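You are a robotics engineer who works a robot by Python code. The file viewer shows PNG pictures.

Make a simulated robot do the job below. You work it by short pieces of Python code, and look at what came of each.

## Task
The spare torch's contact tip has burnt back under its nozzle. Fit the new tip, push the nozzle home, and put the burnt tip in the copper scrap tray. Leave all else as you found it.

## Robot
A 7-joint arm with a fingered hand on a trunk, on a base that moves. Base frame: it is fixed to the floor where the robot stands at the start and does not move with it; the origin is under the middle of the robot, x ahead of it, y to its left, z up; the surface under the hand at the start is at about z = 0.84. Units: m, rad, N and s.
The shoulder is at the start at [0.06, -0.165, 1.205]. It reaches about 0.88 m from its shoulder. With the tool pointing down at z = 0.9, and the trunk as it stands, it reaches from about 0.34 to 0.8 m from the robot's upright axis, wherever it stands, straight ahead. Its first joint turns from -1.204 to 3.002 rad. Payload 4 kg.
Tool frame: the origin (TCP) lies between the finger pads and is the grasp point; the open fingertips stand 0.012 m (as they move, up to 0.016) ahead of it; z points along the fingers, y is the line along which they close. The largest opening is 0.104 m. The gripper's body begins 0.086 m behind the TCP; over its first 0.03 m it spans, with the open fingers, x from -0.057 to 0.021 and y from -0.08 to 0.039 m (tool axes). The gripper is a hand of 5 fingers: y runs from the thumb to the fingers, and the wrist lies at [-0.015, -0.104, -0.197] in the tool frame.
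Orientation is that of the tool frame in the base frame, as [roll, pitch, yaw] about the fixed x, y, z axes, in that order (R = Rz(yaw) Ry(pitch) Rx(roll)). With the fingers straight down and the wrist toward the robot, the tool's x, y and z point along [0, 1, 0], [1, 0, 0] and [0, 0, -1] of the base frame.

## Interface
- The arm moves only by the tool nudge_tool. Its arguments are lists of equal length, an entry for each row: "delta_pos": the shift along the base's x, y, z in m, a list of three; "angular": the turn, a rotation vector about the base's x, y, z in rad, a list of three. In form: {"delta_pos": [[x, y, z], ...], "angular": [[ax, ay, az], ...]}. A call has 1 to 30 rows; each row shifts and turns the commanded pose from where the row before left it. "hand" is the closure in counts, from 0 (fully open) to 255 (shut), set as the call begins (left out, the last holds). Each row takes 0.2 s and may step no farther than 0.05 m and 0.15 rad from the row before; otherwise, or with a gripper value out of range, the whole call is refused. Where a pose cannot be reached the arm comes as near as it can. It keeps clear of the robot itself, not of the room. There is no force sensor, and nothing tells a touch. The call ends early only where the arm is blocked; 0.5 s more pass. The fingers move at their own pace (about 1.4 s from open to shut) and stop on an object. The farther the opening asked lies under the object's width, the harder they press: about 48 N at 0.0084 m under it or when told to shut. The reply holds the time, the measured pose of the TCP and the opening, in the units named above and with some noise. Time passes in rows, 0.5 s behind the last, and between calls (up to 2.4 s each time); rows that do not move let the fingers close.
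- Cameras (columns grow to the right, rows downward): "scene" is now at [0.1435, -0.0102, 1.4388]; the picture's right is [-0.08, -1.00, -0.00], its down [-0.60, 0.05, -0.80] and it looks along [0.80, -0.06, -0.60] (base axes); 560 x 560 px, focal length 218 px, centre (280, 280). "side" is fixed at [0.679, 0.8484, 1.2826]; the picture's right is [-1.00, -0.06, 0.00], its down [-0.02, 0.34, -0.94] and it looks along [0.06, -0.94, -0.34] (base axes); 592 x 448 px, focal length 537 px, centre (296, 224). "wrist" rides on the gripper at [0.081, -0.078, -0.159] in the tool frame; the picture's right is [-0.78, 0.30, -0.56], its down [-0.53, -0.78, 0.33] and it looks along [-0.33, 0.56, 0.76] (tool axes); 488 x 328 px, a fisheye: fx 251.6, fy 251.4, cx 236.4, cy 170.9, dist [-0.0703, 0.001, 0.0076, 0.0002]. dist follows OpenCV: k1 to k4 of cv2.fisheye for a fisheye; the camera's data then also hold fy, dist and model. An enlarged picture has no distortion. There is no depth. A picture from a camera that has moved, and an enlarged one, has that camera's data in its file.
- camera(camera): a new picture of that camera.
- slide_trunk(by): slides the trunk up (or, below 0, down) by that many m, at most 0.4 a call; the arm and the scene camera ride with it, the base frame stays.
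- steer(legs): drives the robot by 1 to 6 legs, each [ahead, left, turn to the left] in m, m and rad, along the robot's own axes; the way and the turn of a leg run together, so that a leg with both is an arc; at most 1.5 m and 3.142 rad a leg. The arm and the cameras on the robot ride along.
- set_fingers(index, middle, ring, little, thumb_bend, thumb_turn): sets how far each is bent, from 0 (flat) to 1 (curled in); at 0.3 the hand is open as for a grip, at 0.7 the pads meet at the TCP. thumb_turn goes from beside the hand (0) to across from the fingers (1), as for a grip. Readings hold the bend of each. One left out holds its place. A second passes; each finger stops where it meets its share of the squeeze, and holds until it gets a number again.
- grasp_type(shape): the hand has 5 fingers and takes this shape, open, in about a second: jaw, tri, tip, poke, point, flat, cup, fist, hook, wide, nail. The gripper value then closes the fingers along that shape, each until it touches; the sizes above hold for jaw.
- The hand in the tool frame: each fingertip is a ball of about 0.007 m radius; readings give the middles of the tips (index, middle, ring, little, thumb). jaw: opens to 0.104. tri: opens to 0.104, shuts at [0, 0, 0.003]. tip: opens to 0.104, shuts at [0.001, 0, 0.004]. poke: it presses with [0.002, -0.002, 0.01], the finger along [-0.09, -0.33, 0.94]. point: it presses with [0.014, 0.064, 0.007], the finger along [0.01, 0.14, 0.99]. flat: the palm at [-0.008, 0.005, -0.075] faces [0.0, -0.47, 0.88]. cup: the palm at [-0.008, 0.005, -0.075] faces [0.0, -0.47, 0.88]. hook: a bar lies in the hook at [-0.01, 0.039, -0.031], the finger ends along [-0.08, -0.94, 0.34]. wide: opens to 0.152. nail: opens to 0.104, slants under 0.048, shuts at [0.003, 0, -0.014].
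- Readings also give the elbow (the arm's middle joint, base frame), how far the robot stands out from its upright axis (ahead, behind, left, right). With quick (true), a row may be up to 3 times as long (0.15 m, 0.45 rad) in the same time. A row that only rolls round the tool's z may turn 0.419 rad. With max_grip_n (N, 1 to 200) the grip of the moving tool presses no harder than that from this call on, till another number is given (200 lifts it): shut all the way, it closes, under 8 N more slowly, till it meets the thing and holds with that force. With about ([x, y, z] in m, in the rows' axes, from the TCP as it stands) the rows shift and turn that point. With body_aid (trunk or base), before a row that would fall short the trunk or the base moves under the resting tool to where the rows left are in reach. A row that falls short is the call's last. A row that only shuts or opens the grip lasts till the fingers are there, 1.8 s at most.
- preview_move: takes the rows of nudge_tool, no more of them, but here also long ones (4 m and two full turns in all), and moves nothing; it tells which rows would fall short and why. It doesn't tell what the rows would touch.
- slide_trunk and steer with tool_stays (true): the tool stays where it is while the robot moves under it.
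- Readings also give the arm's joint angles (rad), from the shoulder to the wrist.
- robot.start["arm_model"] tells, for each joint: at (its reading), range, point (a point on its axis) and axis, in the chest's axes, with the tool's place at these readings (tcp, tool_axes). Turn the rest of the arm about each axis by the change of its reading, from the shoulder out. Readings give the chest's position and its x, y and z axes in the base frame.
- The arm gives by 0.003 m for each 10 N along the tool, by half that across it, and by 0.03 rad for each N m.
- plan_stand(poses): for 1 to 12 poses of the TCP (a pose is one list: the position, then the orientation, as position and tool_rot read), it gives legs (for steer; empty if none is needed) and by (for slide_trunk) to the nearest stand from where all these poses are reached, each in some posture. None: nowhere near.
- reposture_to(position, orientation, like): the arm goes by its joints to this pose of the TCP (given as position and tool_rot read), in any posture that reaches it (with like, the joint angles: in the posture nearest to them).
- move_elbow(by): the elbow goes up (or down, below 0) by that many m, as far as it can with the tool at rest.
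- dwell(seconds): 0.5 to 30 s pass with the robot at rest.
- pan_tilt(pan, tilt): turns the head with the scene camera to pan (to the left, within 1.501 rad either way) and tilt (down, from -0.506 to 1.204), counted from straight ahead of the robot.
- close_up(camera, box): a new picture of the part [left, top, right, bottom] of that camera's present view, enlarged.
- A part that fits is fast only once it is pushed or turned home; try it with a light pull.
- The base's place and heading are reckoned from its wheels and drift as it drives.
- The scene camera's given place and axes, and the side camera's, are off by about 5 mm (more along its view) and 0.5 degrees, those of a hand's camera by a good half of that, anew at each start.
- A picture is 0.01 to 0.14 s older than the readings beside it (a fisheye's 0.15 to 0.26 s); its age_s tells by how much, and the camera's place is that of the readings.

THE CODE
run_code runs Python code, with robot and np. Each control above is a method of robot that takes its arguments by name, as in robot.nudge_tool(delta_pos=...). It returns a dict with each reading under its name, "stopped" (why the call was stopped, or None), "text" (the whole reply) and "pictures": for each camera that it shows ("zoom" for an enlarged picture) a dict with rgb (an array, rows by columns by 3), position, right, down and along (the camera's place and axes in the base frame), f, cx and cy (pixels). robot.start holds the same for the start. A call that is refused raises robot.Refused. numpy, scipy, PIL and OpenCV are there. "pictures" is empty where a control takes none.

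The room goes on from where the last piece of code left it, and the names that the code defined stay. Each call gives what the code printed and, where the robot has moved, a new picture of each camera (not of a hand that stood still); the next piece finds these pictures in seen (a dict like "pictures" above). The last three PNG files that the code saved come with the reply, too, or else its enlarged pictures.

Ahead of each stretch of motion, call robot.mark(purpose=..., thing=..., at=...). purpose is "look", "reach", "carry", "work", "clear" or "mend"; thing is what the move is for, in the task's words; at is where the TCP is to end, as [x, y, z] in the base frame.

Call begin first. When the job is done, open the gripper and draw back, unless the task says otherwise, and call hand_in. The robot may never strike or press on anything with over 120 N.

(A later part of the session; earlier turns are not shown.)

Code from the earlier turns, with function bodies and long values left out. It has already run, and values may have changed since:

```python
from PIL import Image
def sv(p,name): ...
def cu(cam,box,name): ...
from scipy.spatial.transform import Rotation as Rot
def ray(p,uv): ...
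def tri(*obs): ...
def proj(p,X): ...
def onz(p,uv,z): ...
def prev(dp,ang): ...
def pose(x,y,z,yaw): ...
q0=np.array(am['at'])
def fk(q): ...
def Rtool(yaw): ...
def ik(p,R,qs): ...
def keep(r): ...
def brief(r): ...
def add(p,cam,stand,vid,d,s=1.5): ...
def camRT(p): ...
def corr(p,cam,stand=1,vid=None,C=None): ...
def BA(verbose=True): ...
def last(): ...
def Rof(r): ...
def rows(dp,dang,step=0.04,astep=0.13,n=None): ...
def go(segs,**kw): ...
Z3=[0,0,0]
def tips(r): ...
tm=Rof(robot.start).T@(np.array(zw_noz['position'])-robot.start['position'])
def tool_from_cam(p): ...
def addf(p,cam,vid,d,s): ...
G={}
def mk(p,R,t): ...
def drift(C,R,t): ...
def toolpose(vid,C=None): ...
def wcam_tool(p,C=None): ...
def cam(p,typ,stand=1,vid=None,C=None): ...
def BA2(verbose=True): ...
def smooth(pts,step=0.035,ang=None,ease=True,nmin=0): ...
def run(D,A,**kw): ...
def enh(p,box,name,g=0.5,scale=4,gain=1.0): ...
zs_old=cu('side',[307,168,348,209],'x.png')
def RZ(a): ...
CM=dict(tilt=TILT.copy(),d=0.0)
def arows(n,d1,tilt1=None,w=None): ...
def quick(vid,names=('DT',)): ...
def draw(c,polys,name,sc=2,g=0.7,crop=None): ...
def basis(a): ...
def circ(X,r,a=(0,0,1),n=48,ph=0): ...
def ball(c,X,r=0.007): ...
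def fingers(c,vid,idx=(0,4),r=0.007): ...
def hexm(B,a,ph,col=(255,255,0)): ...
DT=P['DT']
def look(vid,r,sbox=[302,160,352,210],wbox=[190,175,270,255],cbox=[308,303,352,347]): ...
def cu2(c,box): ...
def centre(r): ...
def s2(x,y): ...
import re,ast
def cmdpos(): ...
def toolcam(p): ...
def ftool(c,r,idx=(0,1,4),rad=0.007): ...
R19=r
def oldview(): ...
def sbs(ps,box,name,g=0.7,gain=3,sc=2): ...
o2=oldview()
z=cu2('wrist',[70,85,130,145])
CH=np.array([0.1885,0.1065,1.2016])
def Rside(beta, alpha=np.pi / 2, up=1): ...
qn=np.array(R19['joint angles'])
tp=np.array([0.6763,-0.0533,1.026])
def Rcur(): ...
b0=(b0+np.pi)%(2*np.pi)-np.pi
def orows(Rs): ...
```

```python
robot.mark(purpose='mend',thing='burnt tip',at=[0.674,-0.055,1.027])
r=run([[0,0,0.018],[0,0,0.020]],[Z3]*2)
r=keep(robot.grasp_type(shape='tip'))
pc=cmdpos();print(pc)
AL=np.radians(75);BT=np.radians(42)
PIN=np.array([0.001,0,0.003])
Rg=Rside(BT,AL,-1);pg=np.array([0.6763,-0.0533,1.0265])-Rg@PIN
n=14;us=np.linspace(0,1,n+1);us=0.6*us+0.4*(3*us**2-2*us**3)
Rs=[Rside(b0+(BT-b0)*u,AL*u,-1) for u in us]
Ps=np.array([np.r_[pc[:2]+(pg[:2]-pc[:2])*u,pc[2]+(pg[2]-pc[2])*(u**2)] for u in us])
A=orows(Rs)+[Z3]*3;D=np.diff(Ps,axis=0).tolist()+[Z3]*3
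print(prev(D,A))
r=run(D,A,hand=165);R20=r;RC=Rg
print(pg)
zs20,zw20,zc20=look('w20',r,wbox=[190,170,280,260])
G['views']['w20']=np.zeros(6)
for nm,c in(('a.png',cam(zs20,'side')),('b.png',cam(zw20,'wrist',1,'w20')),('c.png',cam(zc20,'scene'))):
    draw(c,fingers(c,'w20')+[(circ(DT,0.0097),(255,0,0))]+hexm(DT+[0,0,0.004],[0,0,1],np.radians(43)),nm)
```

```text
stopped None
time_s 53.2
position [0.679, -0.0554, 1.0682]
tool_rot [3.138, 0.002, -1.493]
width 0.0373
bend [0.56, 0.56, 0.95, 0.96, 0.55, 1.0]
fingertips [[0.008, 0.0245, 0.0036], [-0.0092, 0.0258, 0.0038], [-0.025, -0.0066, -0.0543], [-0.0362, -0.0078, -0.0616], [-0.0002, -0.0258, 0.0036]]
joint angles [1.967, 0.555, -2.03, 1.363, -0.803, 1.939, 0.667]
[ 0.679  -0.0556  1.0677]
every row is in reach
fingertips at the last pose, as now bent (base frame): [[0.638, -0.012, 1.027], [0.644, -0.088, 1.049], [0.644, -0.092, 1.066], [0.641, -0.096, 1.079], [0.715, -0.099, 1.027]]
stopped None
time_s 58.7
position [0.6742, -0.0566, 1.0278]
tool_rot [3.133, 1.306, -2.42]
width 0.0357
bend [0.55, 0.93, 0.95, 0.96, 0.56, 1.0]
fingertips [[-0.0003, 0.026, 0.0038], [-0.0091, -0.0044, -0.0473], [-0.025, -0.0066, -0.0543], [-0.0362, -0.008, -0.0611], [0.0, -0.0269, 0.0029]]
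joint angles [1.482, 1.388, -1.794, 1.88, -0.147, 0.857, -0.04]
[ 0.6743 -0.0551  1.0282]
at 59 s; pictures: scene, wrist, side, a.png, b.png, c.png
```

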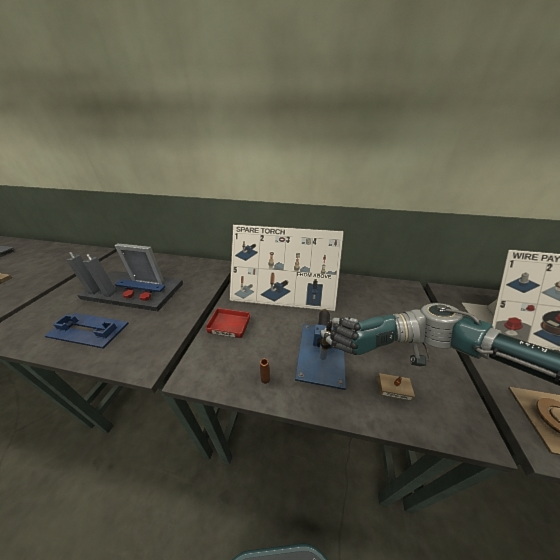

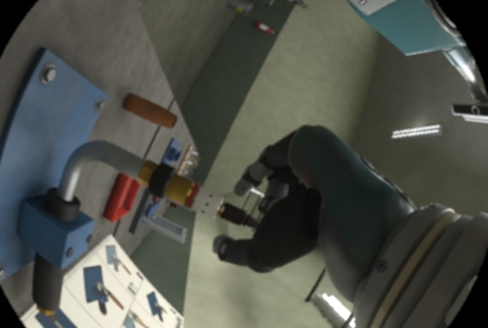

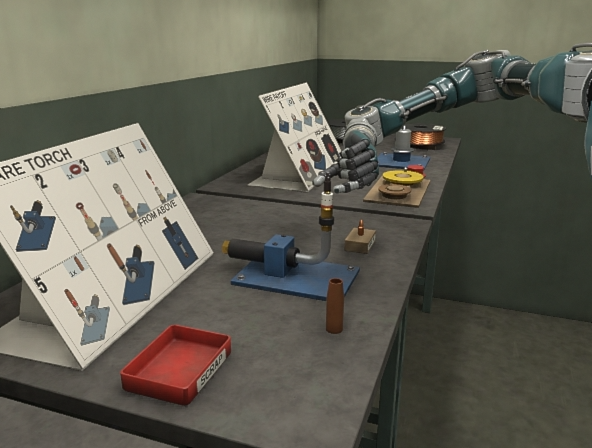

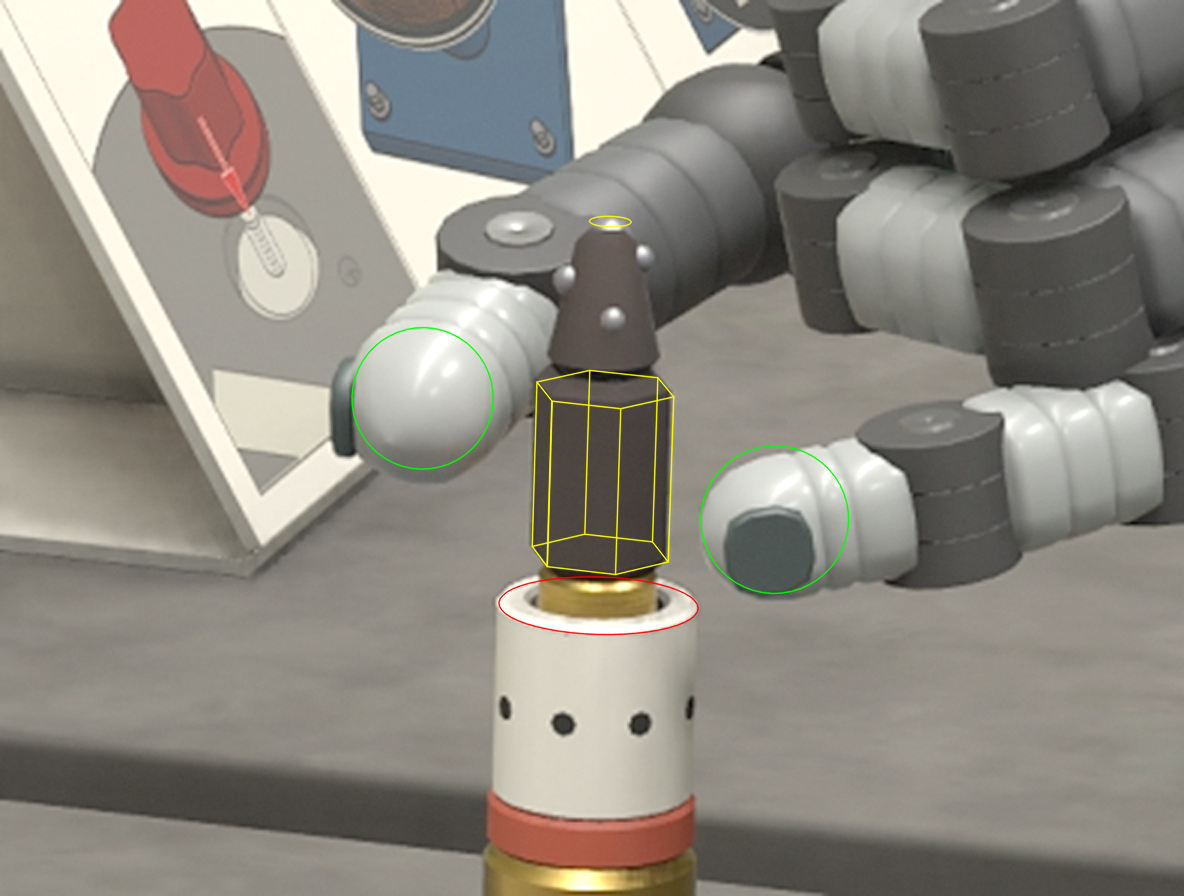

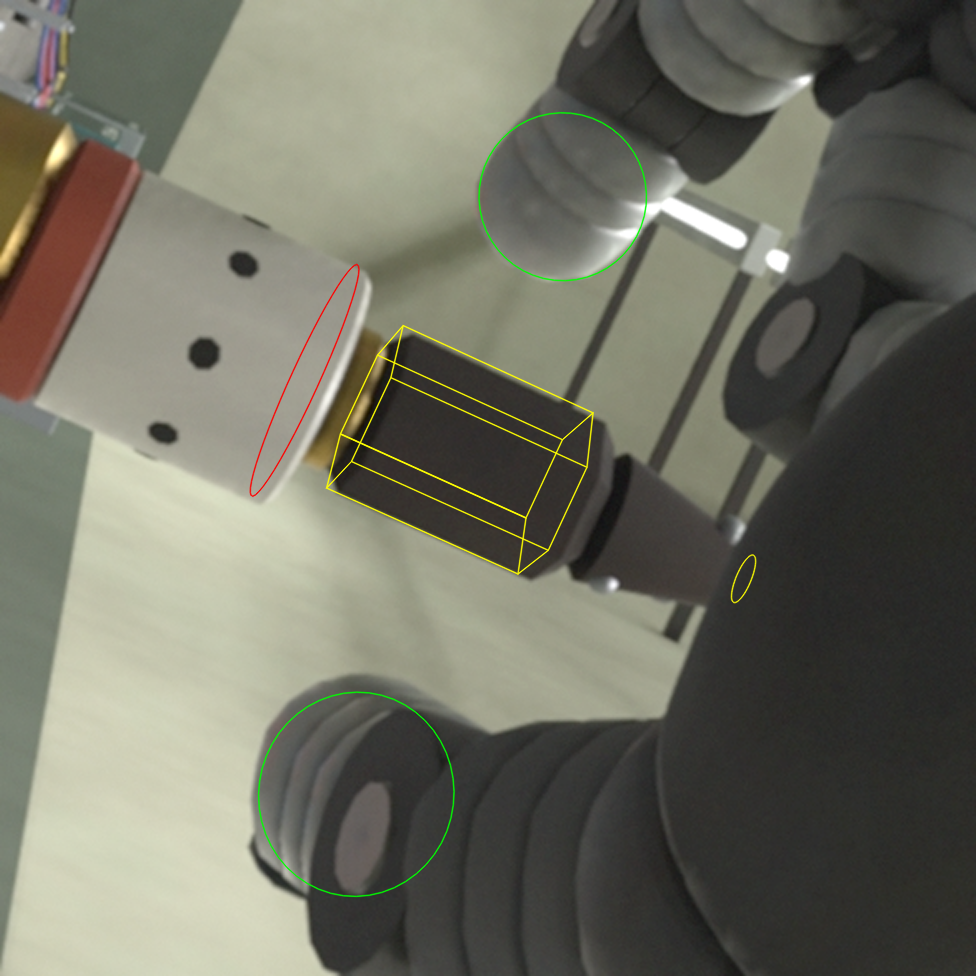

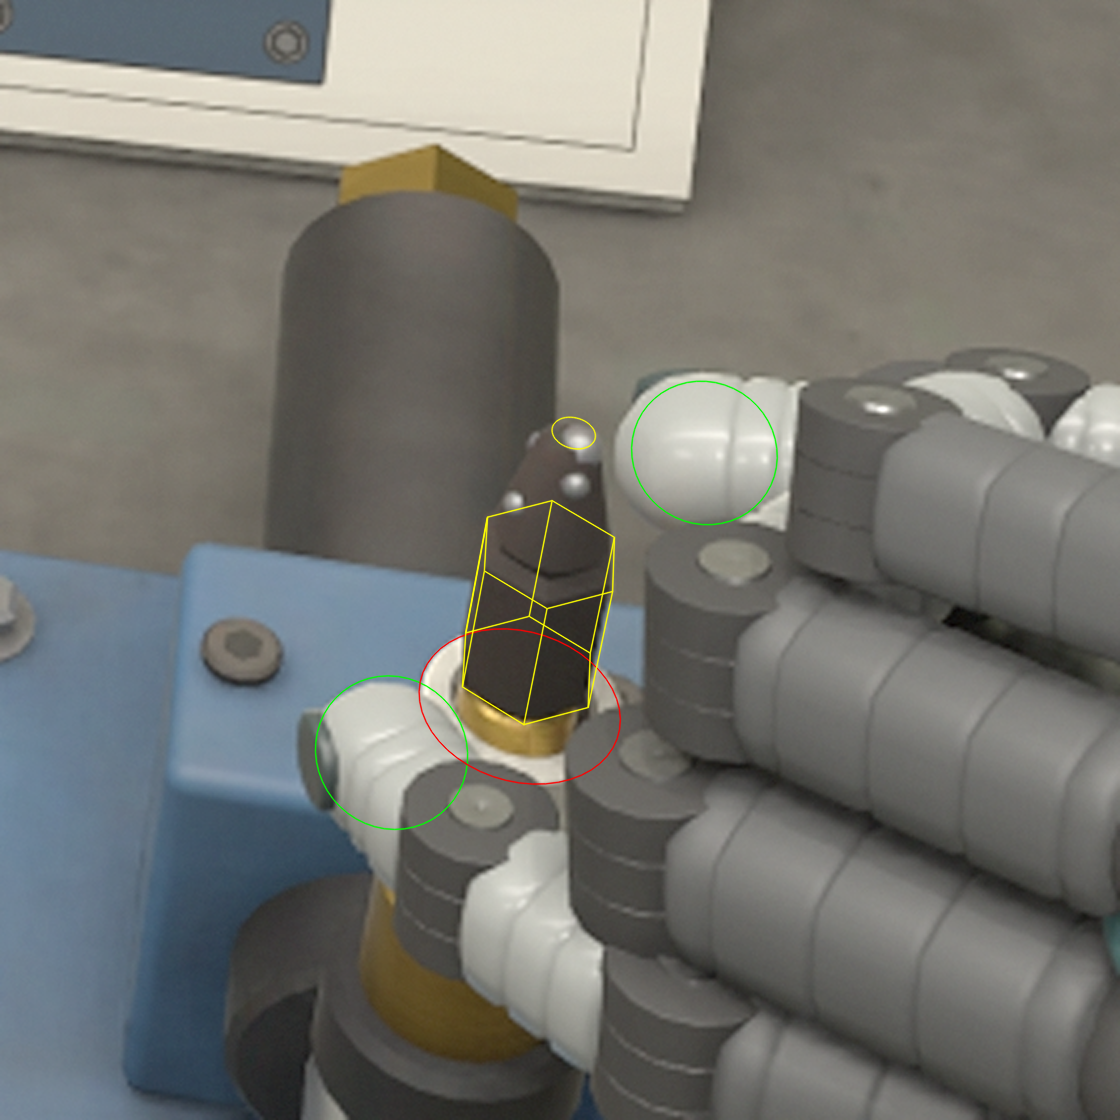

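```python
addf(zs20,'side','w20',{4:(212,203),0:(387,263)},1.5)
addf(zc20,'scene','w20',{4:(347,226)},3)
addf(zw20,'wrist','w20',{0:(281,98)},2)
add(zw20,'wrist',1,'w20',dict(DT=(157,193)),2)
add(zc20,'scene',1,'c20',dict(C1=(121,325),OT=(288,219)),2)
P=quick('w20');DT=P['DT']
R,t=toolpose('w20');F=np.array(R20['fingertips'])[[0,4]];mid=t+R@F.mean(0)
hz=np.array([np.cos(BT),np.sin(BT),0]);off=np.r_[DT[:2],1.0265]-mid;print('mid',mid,'off',off,'along',off@hz,'across',off@R[:,1])
```

```text
w20 corr [ 0.      0.0006 -0.0004  0.      0.      0.    ] tool [ 0.6742 -0.056   1.0274]
DT [ 0.6761 -0.0534  1.0127] in tool [0.0133 0.0007 0.0068] base off [ 0.0019  0.0026 -0.0146]
mid [ 0.677  -0.0541  1.0266] off [-0.0009  0.0008 -0.0001] along -0.00014773760941108285 across 0.0011562218311751552
at 59 s; pictures: none, as the robot has not moved
```

```python
robot.mark(purpose='reach',thing='burnt tip',at=[0.674,-0.055,1.028])
r=run([[-0.0003,0.001,0]]+[Z3]*5,[Z3]*6,hand=255,max_grip_n=30);R21=r
zs21,zw21,zc21=look('w21',r,wbox=[190,170,280,260])
enh(zs21,[100,50,500,400],'a.png',0.7,2,1.4);enh(zc21,[130,130,450,450],'b.png',0.7,2,1.4)
R=Rof(r);print([(np.array(r['position'])+R@f-np.r_[DT[:2],1.0265])@np.array([hz,R[:,1],[0,0,1]]).T for f in np.array(r['fingertips'])[[0,4]]])
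```

```text
stopped None
time_s 60.4
position [0.6754, -0.0554, 1.0281]
tool_rot [3.133, 1.306, -2.422]
width 0.0053
bend [0.65, 0.95, 0.97, 0.98, 0.66, 1.0]
fingertips [[0.0011, 0.0106, 0.0048], [-0.0091, -0.0043, -0.051], [-0.0251, -0.0065, -0.0591], [-0.0362, -0.0076, -0.0648], [0.0006, -0.0099, 0.0023]]
joint angles [1.484, 1.388, -1.792, 1.883, -0.148, 0.852, -0.037]
[array([ 0.0025,  0.0095, -0.0007]), array([ 0.0001, -0.011 ,  0.0004])]
at 60 s; pictures: scene, wrist, side, a.png, b.png
```

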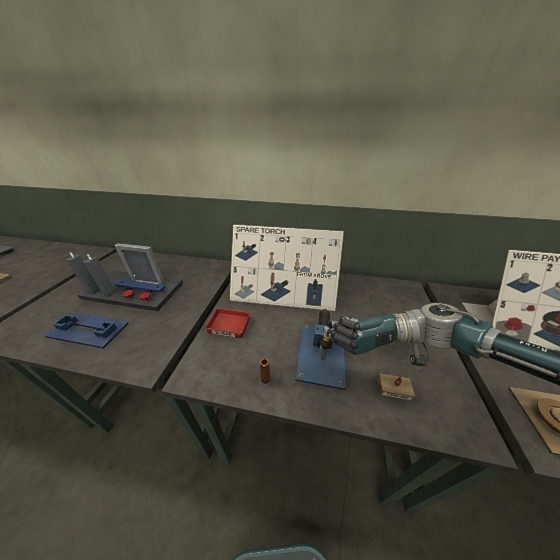

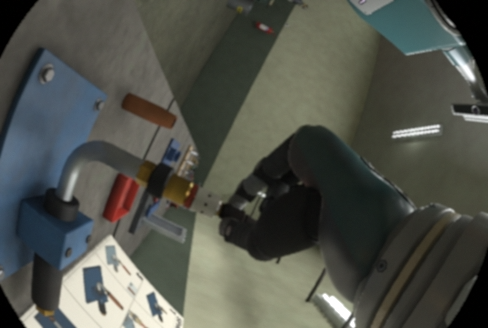

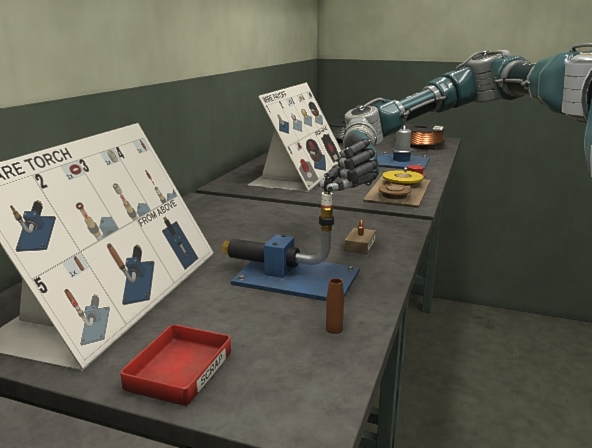

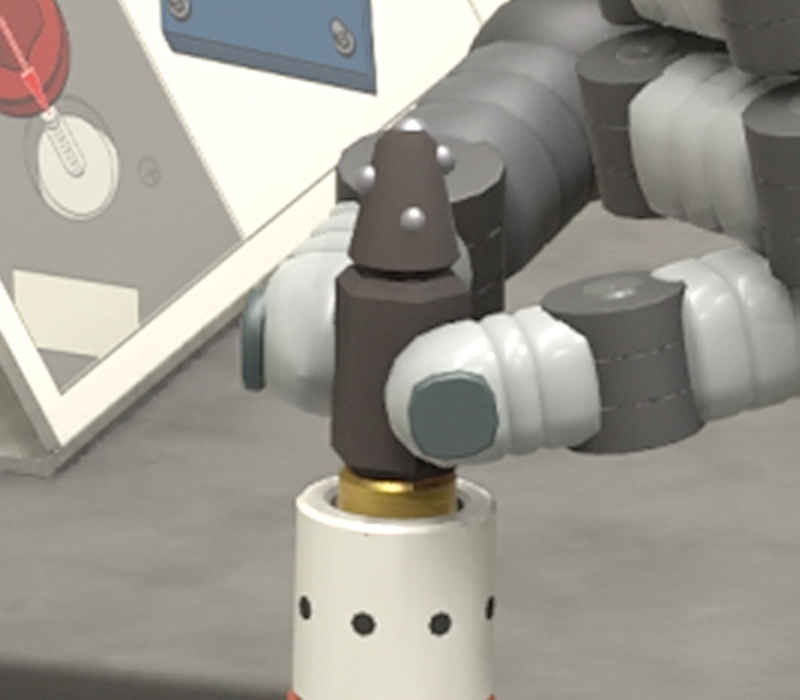

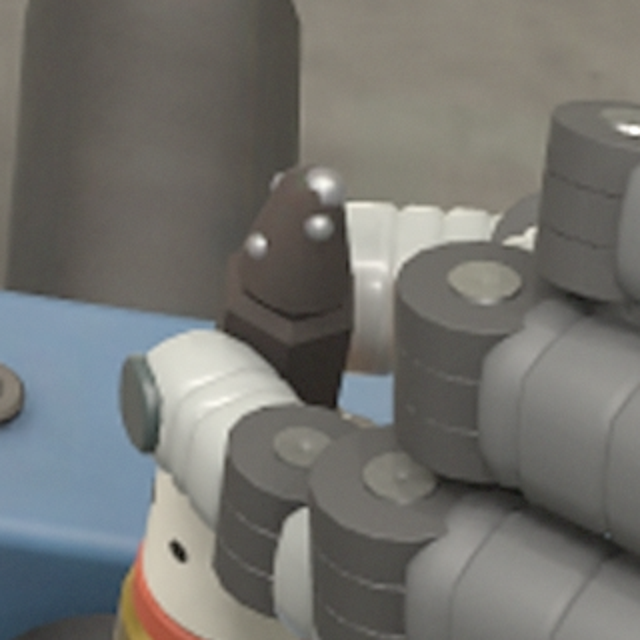

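```python
def rel(r,axis=None):
    R=Rof(r);h=R[:,2].copy();h[2]=0;h/=np.linalg.norm(h)
    return np.array([(np.array(r['position'])+R@f-np.r_[DT[:2],1.0265])@np.array([h,R[:,1],[0,0,1]]).T for f in np.array(r['fingertips'])[[0,4]]]),np.degrees(np.arctan2(h[1],h[0]))
robot.mark(purpose='work',thing='burnt tip',at=[0.675,-0.056,1.028])
ab=RC@np.array([0.001,0.0003,0.003])
r=run([Z3]*9,[Z3]*2+[[0,0,0.07]]*7,about=ab.tolist(),hand=255,max_grip_n=46);R22=r
RC=RZ(0.49).as_matrix()@RC
print(rel(r))
zs22,zw22,zc22=look('w22',r,wbox=[190,170,280,260])
enh(zs22,[100,50,500,400],'a.png',0.7,2,1.4);enh(zc22,[130,130,450,450],'b.png',0.7,2,1.4)
```

```text
stopped None
time_s 62.8
position [0.6756, -0.0568, 1.0278]
tool_rot [3.131, 1.31, -1.927]
width 0.0034
bend [0.62, 0.96, 0.98, 0.99, 0.77, 1.0]
fingertips [[0.0, 0.0166, 0.004], [-0.0076, -0.0029, -0.0521], [-0.0254, -0.0071, -0.0602], [-0.0353, -0.0079, -0.0654], [0.0052, 0.0126, -0.0047]]
joint angles [1.494, 1.112, -1.785, 1.468, -0.195, 1.471, -0.108]
(array([[ 0.0005,  0.0159,  0.0003],
       [-0.0093,  0.0119, -0.0025]]), np.float64(70.21918665658086))
at 63 s; pictures: scene, wrist, side, a.png, b.png
```

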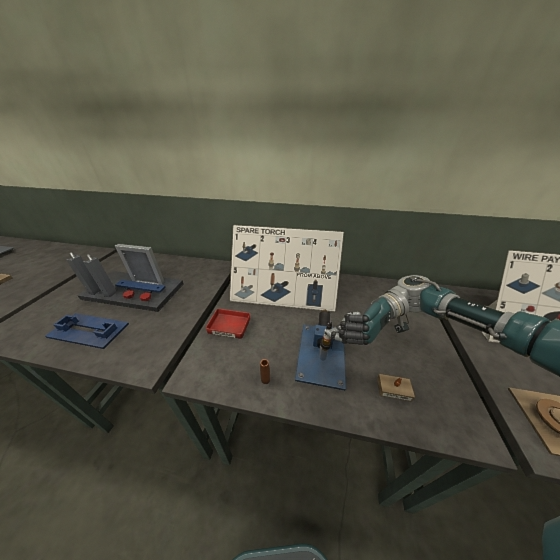

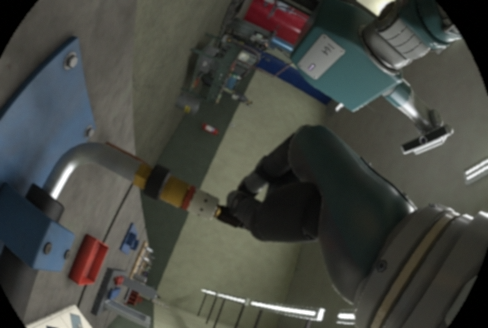

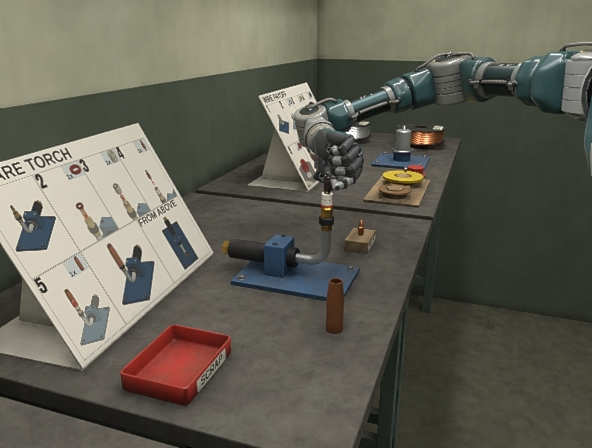

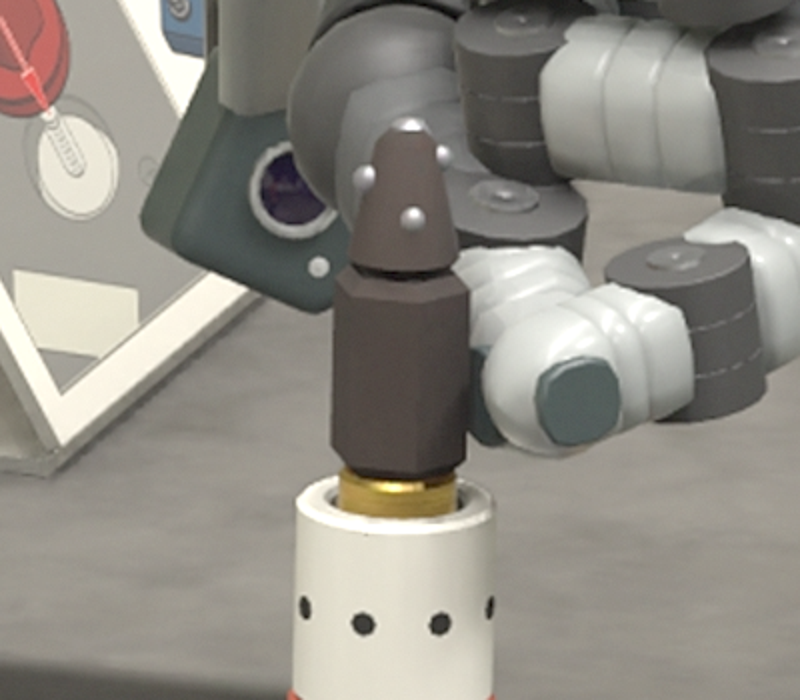

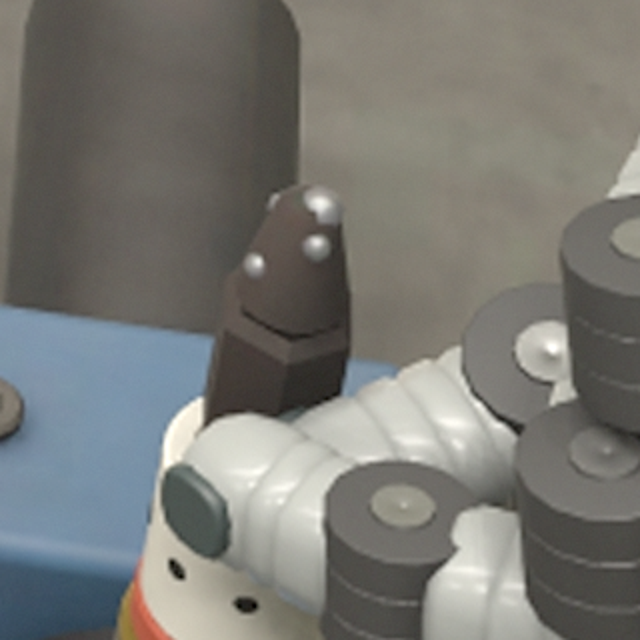

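```python
robot.mark(purpose='mend',thing='burnt tip',at=[0.674,-0.055,1.028])
r=run([Z3],[Z3],hand=170)
print(rel(r))
ab=RC@np.array([0.001,0.0003,0.003])
r=run([Z3]*7,[[0,0,-0.092]]*4+[Z3]*3,about=ab.tolist());R23=r
RC=RZ(-0.368).as_matrix()@RC
print(rel(r))
zs23,zw23,zc23=look('w23',r,wbox=[190,170,280,260])
G['views']['w23']=G['views']['w20'].copy()
for nm,c in(('a.png',cam(zs23,'side')),('b.png',cam(zw23,'wrist',1,'w23'))):
    draw(c,fingers(c,'w23')+[(circ(DT,0.0097),(255,0,0))]+hexm(DT+[0,0,0.004],[0,0,1],np.radians(43)),nm)
```

```text
stopped None
time_s 65.3
position [0.6742, -0.0568, 1.0274]
tool_rot [3.13, 1.311, -1.931]
width 0.0339
bend [0.56, 0.93, 0.95, 0.96, 0.57, 1.0]
fingertips [[0.0001, 0.0247, 0.0042], [-0.0084, -0.0033, -0.0478], [-0.0254, -0.0074, -0.0558], [-0.0363, -0.0078, -0.0621], [-0.0002, -0.0264, 0.0029]]
joint angles [1.496, 1.115, -1.784, 1.471, -0.195, 1.47, -0.108]
(array([[ 0.0002,  0.0253, -0.0002],
       [-0.001 , -0.0258,  0.0003]]), np.float64(70.04912101193413))
stopped None
time_s 66.8
position [0.6745, -0.0552, 1.0285]
tool_rot [3.114, 1.308, -2.313]
width 0.0339
bend [0.56, 0.93, 0.95, 0.96, 0.57, 1.0]
fingertips [[0.0001, 0.0247, 0.0042], [-0.0084, -0.0033, -0.0478], [-0.0254, -0.0074, -0.0558], [-0.0363, -0.0078, -0.0621], [-0.0002, -0.0264, 0.0029]]
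joint angles [1.463, 1.323, -1.766, 1.775, -0.161, 1.019, -0.049]
(array([[ 0.0017,  0.0247,  0.001 ],
       [ 0.0004, -0.0264,  0.0013]]), np.float64(49.11198227929615))
at 67 s; pictures: scene, wrist, side, a.png, b.png
```

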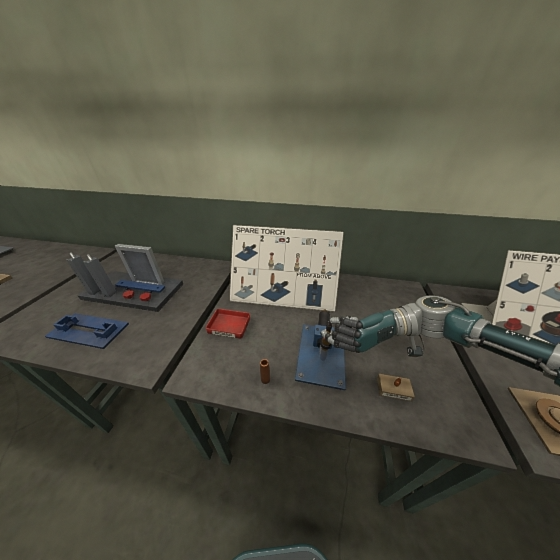

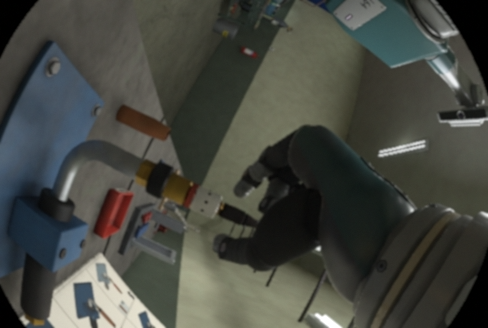

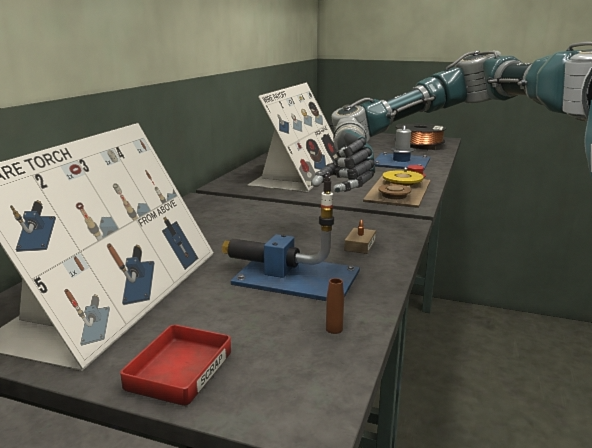

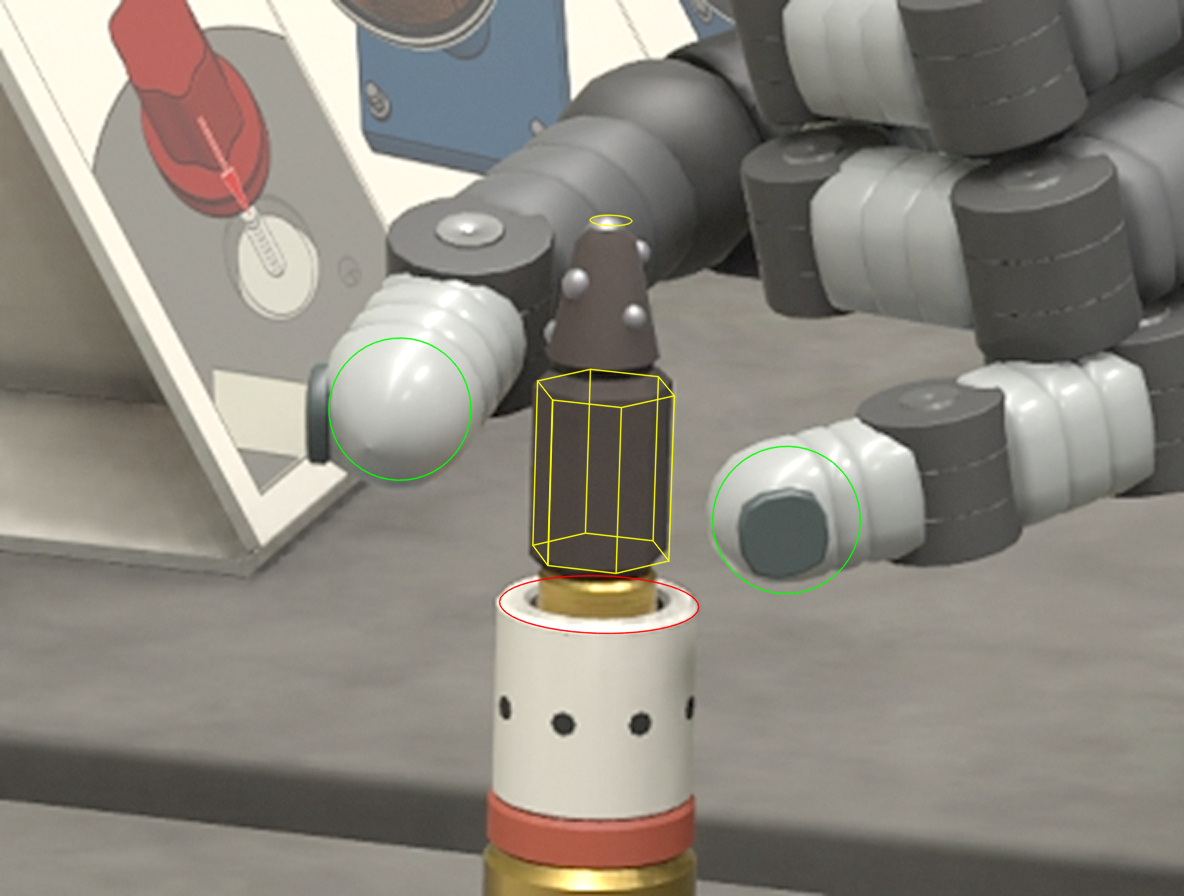

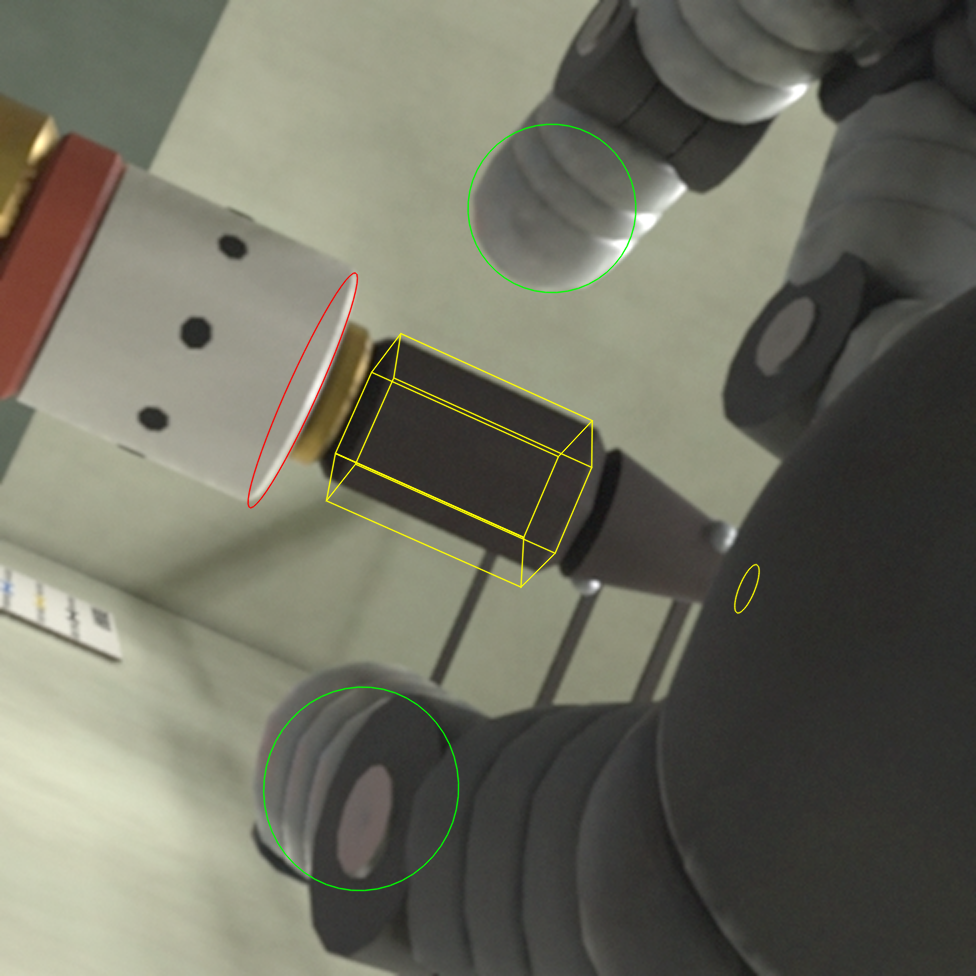

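```python
o3=oldview();sbs([o2,o3],[220,30,380,330],'a.png',sc=3)
Rs=[RC]+[Rside(np.radians(b),AL,-1) for b in (40,30,20,9,20,30,40,50,60,70,80,90)]
print(prev([Z3]*(len(Rs)-1),orows(Rs)))
q=np.array(R23['joint angles'])
for b in (40,30,20,9):
    q,e=ik(tp-CH,Rside(np.radians(b),AL,-1),q);print(b,q.round(2),round(e,3),(fk(q)[1][3]+CH).round(2))
```

```text
every row is in reach
fingertips at the last pose, as now bent (base frame): [[0.65, -0.051, 1.027], [0.678, -0.098, 1.048], [0.681, -0.103, 1.066], [0.682, -0.106, 1.079], [0.7, -0.052, 1.027]]
40 [ 1.44  1.39 -1.77  1.88 -0.13  0.82 -0.06] 0.0 [ 0.33 -0.39  1.19]
30 [ 1.42  1.45 -1.77  2.02 -0.09  0.58 -0.08] 0.0 [ 0.3  -0.39  1.19]
20 [ 1.38  1.49 -1.76  2.15  0.03  0.33 -0.17] 0.0 [ 0.29 -0.39  1.19]
9 [ 0.46  1.48 -0.83  2.28  0.29  0.03 -0.44] 0.001 [ 0.28 -0.39  1.17]
at 67 s; pictures: scene, wrist, side, a.png
```

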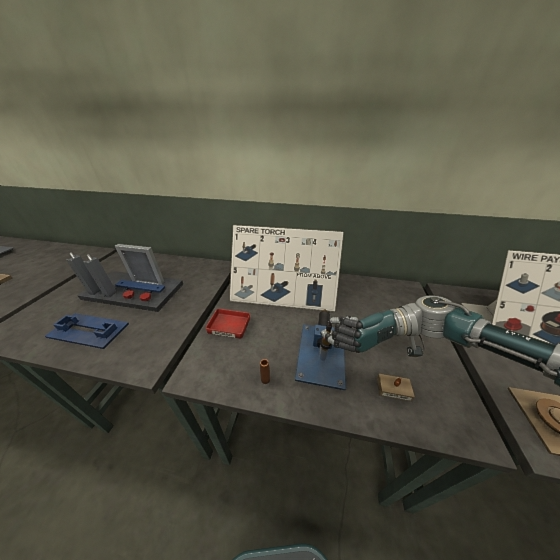

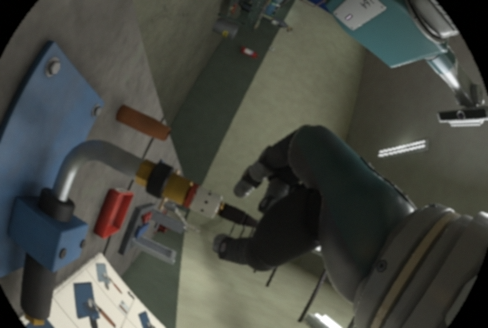

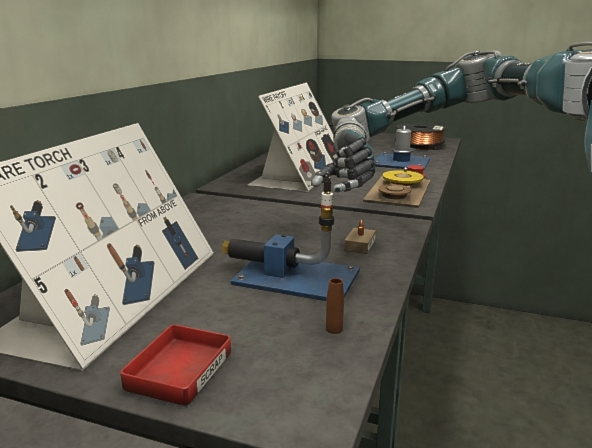

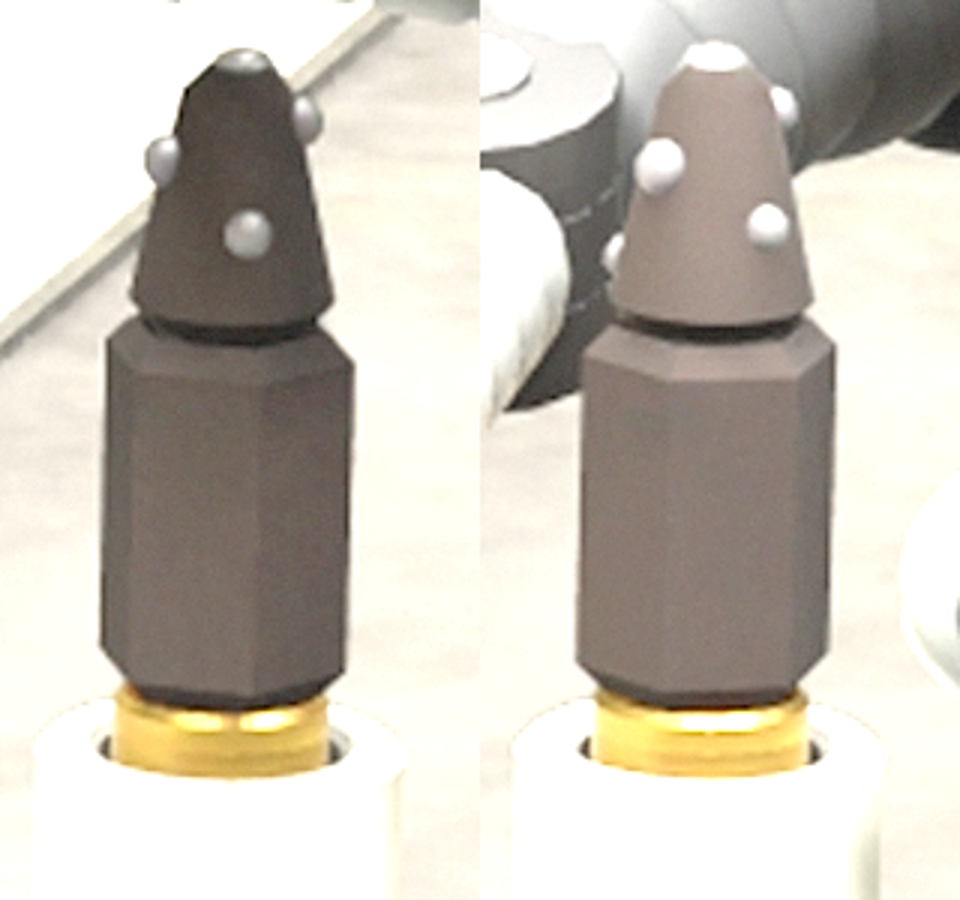

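```python
def cmdpos(Rc=None):
    Rc=RC if Rc is None else Rc
    r=robot.preview_move(delta_pos=[Z3],angular=[Z3])
    F=np.array(ast.literal_eval(re.search(r'\[\[.*\]\]',r['text']).group(0)))
    return (F-np.array(last()['fingertips'])@Rc.T).mean(0)
pc=cmdpos();print(pc)
b1=np.radians(49);d1=-4.6;b2=d1+1.5*np.pi
n=13;us=np.linspace(0,1,n+1);us=0.6*us+0.4*(3*us**2-2*us**3)
Rs=[Rside(b1+(b2-b1)*u,AL*(1-u),-1) for u in us];Rs[0]=RC
pg=np.array([0.6757,-0.055,1.068])
Ps=np.array([np.r_[pc[:2]+(pg[:2]-pc[:2])*u,pc[2]+(pg[2]-pc[2])*(1-(1-u)**2)] for u in us])
A=orows(Rs);D=np.diff(Ps,axis=0).tolist()
print(max(np.linalg.norm(A,axis=1)),prev(D,A))
robot.mark(purpose='reach',thing='burnt tip',at=[0.675,-0.055,1.029])
r=run(D,A);RC=Rs[-1];CM['d']=d1
r=keep(robot.grasp_type(shape='tri'))
CC=np.array([0.0,0.002,0.0035])   # the tip's axis in the tool frame, in the chuck
d2=-5.2;R2_=Rtool(np.pi/2+d2);pg2=np.r_[DT[:2],1.0255]-R2_@CC
D,_=rows(pg2-pg,Z3,n=6);A=arows(6,d2)
r=run(D+[Z3]*3,A+[Z3]*3,hand=165);R24=r;RC=R2_
print(pg2)
zs24,zw24,zc24=look('w24',r)
G['views']['w24']=G['views']['w12'].copy()
for nm,c in(('a.png',cam(zs24,'side')),('b.png',cam(zw24,'wrist',1,'w24'))):
    draw(c,fingers(c,'w24',(0,1,4))+[(circ(DT,0.0097),(255,0,0))]+hexm(DT+[0,0,0.004],[0,0,1],np.radians(72)),nm)
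R,t=toolpose('w24');print(R.T@(DT-t))
```

```text
[ 0.6739 -0.0552  1.0276]
0.1387726770030996 every row is in reach
fingertips at the last pose, as now bent (base frame): [[0.673, -0.031, 1.064], [0.684, -0.058, 1.115], [0.701, -0.059, 1.124], [0.712, -0.059, 1.13], [0.678, -0.081, 1.065]]
stopped None
time_s 70.1
position [0.6752, -0.0555, 1.0675]
tool_rot [3.141, -0.001, -3.035]
width 0.0339
bend [0.56, 0.93, 0.95, 0.96, 0.57, 1.0]
fingertips [[0.0001, 0.0247, 0.0042], [-0.0084, -0.0033, -0.0478], [-0.0254, -0.0074, -0.0558], [-0.0363, -0.0078, -0.0621], [-0.0002, -0.0264, 0.0029]]
joint angles [2.059, 0.976, -2.042, 1.689, -0.723, 1.19, 1.96]
stopped None
time_s 73.2
position [0.6753, -0.0565, 1.028]
tool_rot [3.141, -0.005, 2.652]
width 0.0328
bend [0.56, 0.56, 0.95, 0.96, 0.58, 1.0]
fingertips [[0.0088, 0.0256, 0.0033], [-0.0094, 0.0248, 0.0041], [-0.0253, -0.0072, -0.0546], [-0.0357, -0.0082, -0.0613], [0.0002, -0.0251, 0.0027]]
joint angles [2.183, 1.091, -2.244, 1.953, -1.072, 0.77, 2.66]
[ 0.6752 -0.0551  1.029 ]
[0.0014 0.0025 0.0153]
at 73 s; pictures: scene, wrist, side, a.png, b.png
```

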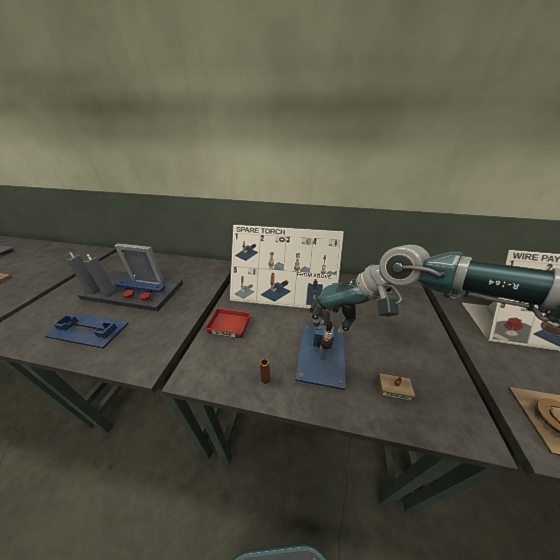

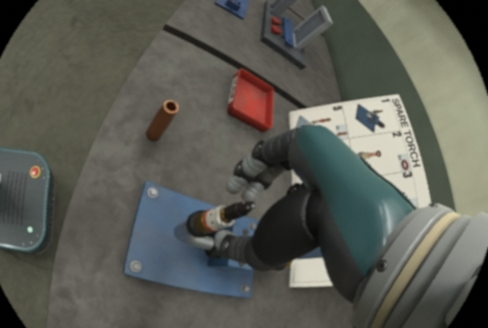

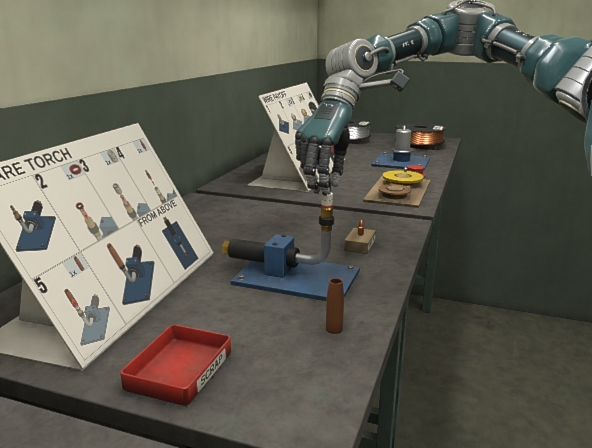

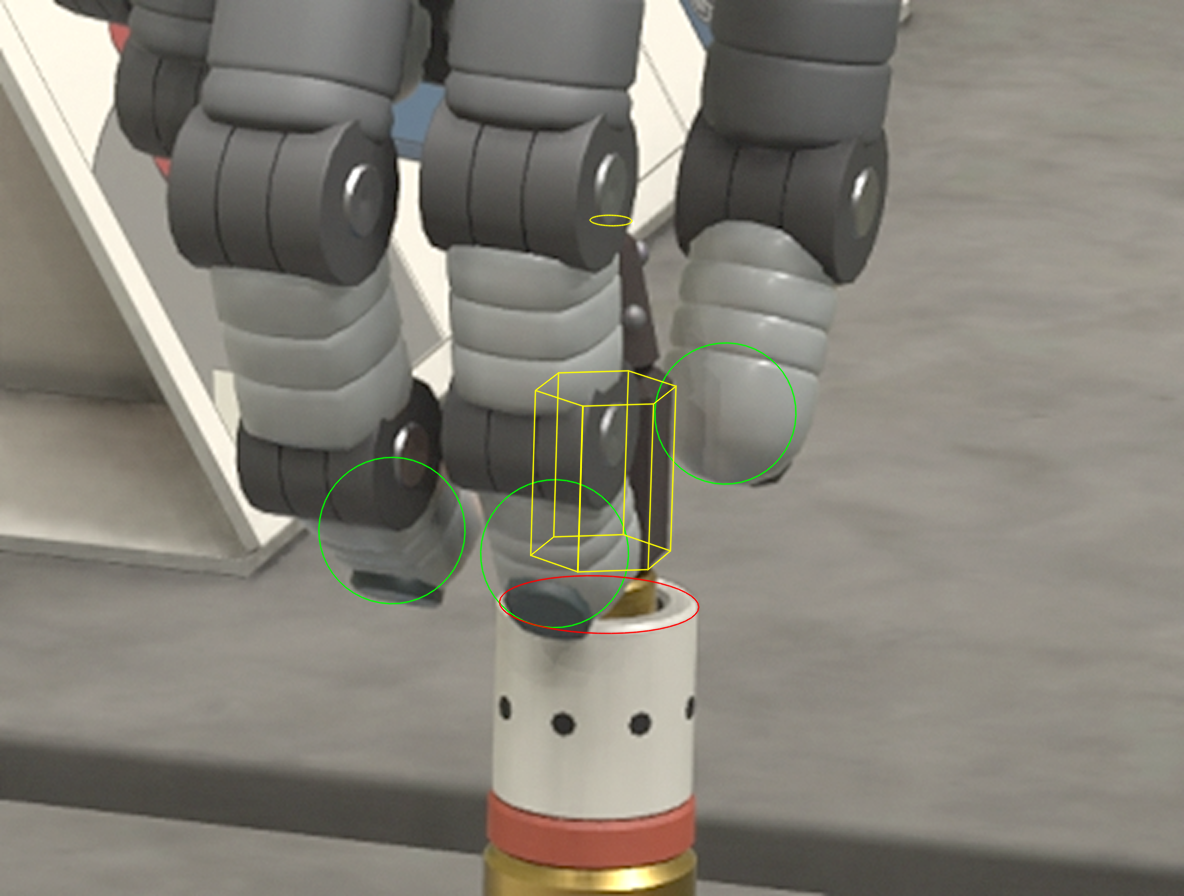

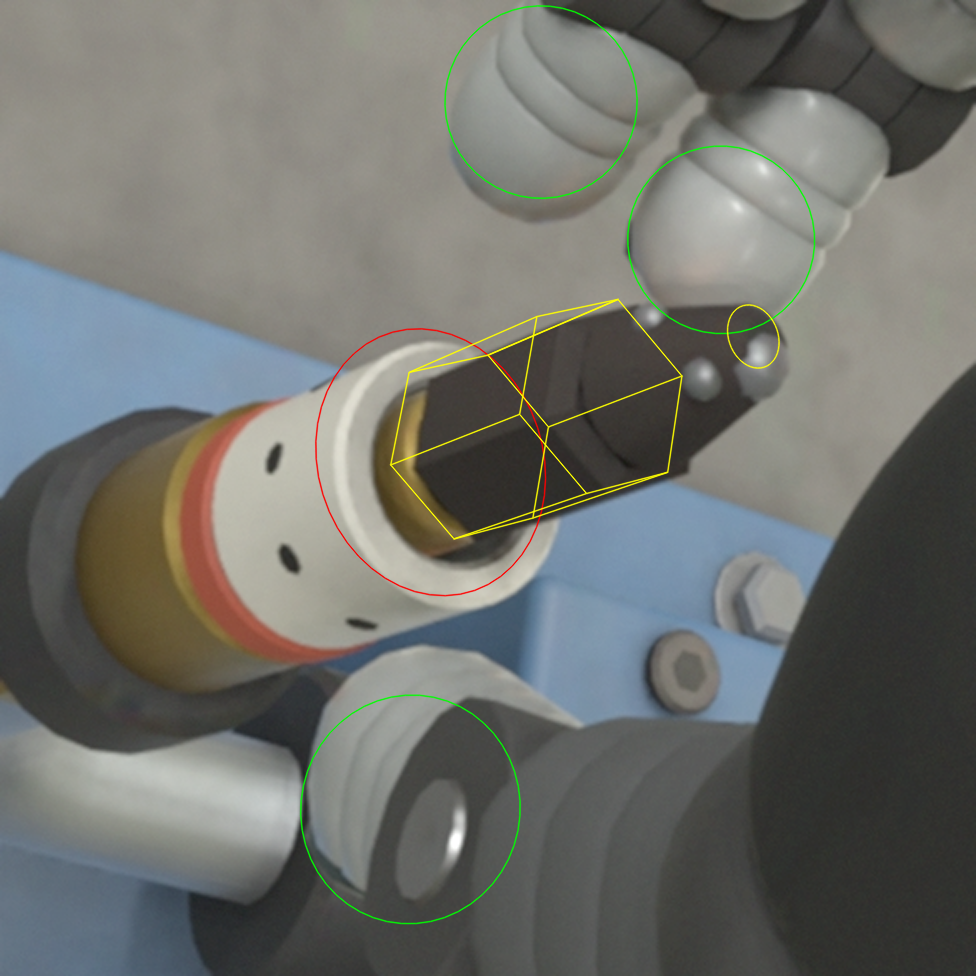

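```python
r=run([Z3],[Z3],hand=255,max_grip_n=14);print(centre(r));R25=r
zw25=cu2('wrist',[195,180,265,250])
robot.mark(purpose='work',thing='burnt tip',at=[0.676,-0.054,1.030])
n=9
A=arows(n,CM['d']+1.25)
r=run([Z3]*n,A,about=(RC@CC).tolist());R26=r;RC=Rcur()
print(centre(r))
zs26,zw26,zc26=look('w26',r,wbox=[195,180,265,250])
sbs([zw25,zw26],[0,0,488,488],'a.png',0.6,1.6,1);enh(zs26,[100,50,500,400],'b.png',0.7,2,1.4)
```

```text
stopped None
time_s 75.2
position [0.675, -0.0561, 1.0277]
tool_rot [3.138, -0.005, 2.652]
width 0.0053
bend [0.68, 0.68, 0.98, 0.99, 0.68, 1.0]
fingertips [[0.0084, 0.0085, 0.0049], [-0.0089, 0.0091, 0.0038], [-0.024, -0.0065, -0.0599], [-0.0365, -0.0074, -0.0659], [0.0, -0.0094, 0.002]]
joint angles [2.182, 1.093, -2.244, 1.953, -1.07, 0.77, 2.658]
(array([-0.0005,  0.0018,  0.0036]), np.float64(0.01116391447952974))
stopped None
time_s 77.5
position [0.6778, -0.0544, 1.0285]
tool_rot [3.133, 0.003, -2.379]
width 0.0037
bend [0.69, 0.69, 1.0, 1.0, 0.69, 1.0]
fingertips [[0.0087, 0.0077, 0.0042], [-0.0092, 0.0086, 0.0041], [-0.0245, -0.004, -0.0653], [-0.0371, -0.0067, -0.07], [0.0004, -0.0076, 0.0025]]
joint angles [1.892, 0.792, -1.976, 1.471, -0.688, 1.539, 1.363]
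(array([-0.0005,  0.0028,  0.0036]), np.float64(0.01044037640176025))
at 78 s; pictures: scene, wrist, side, a.png, b.png
```

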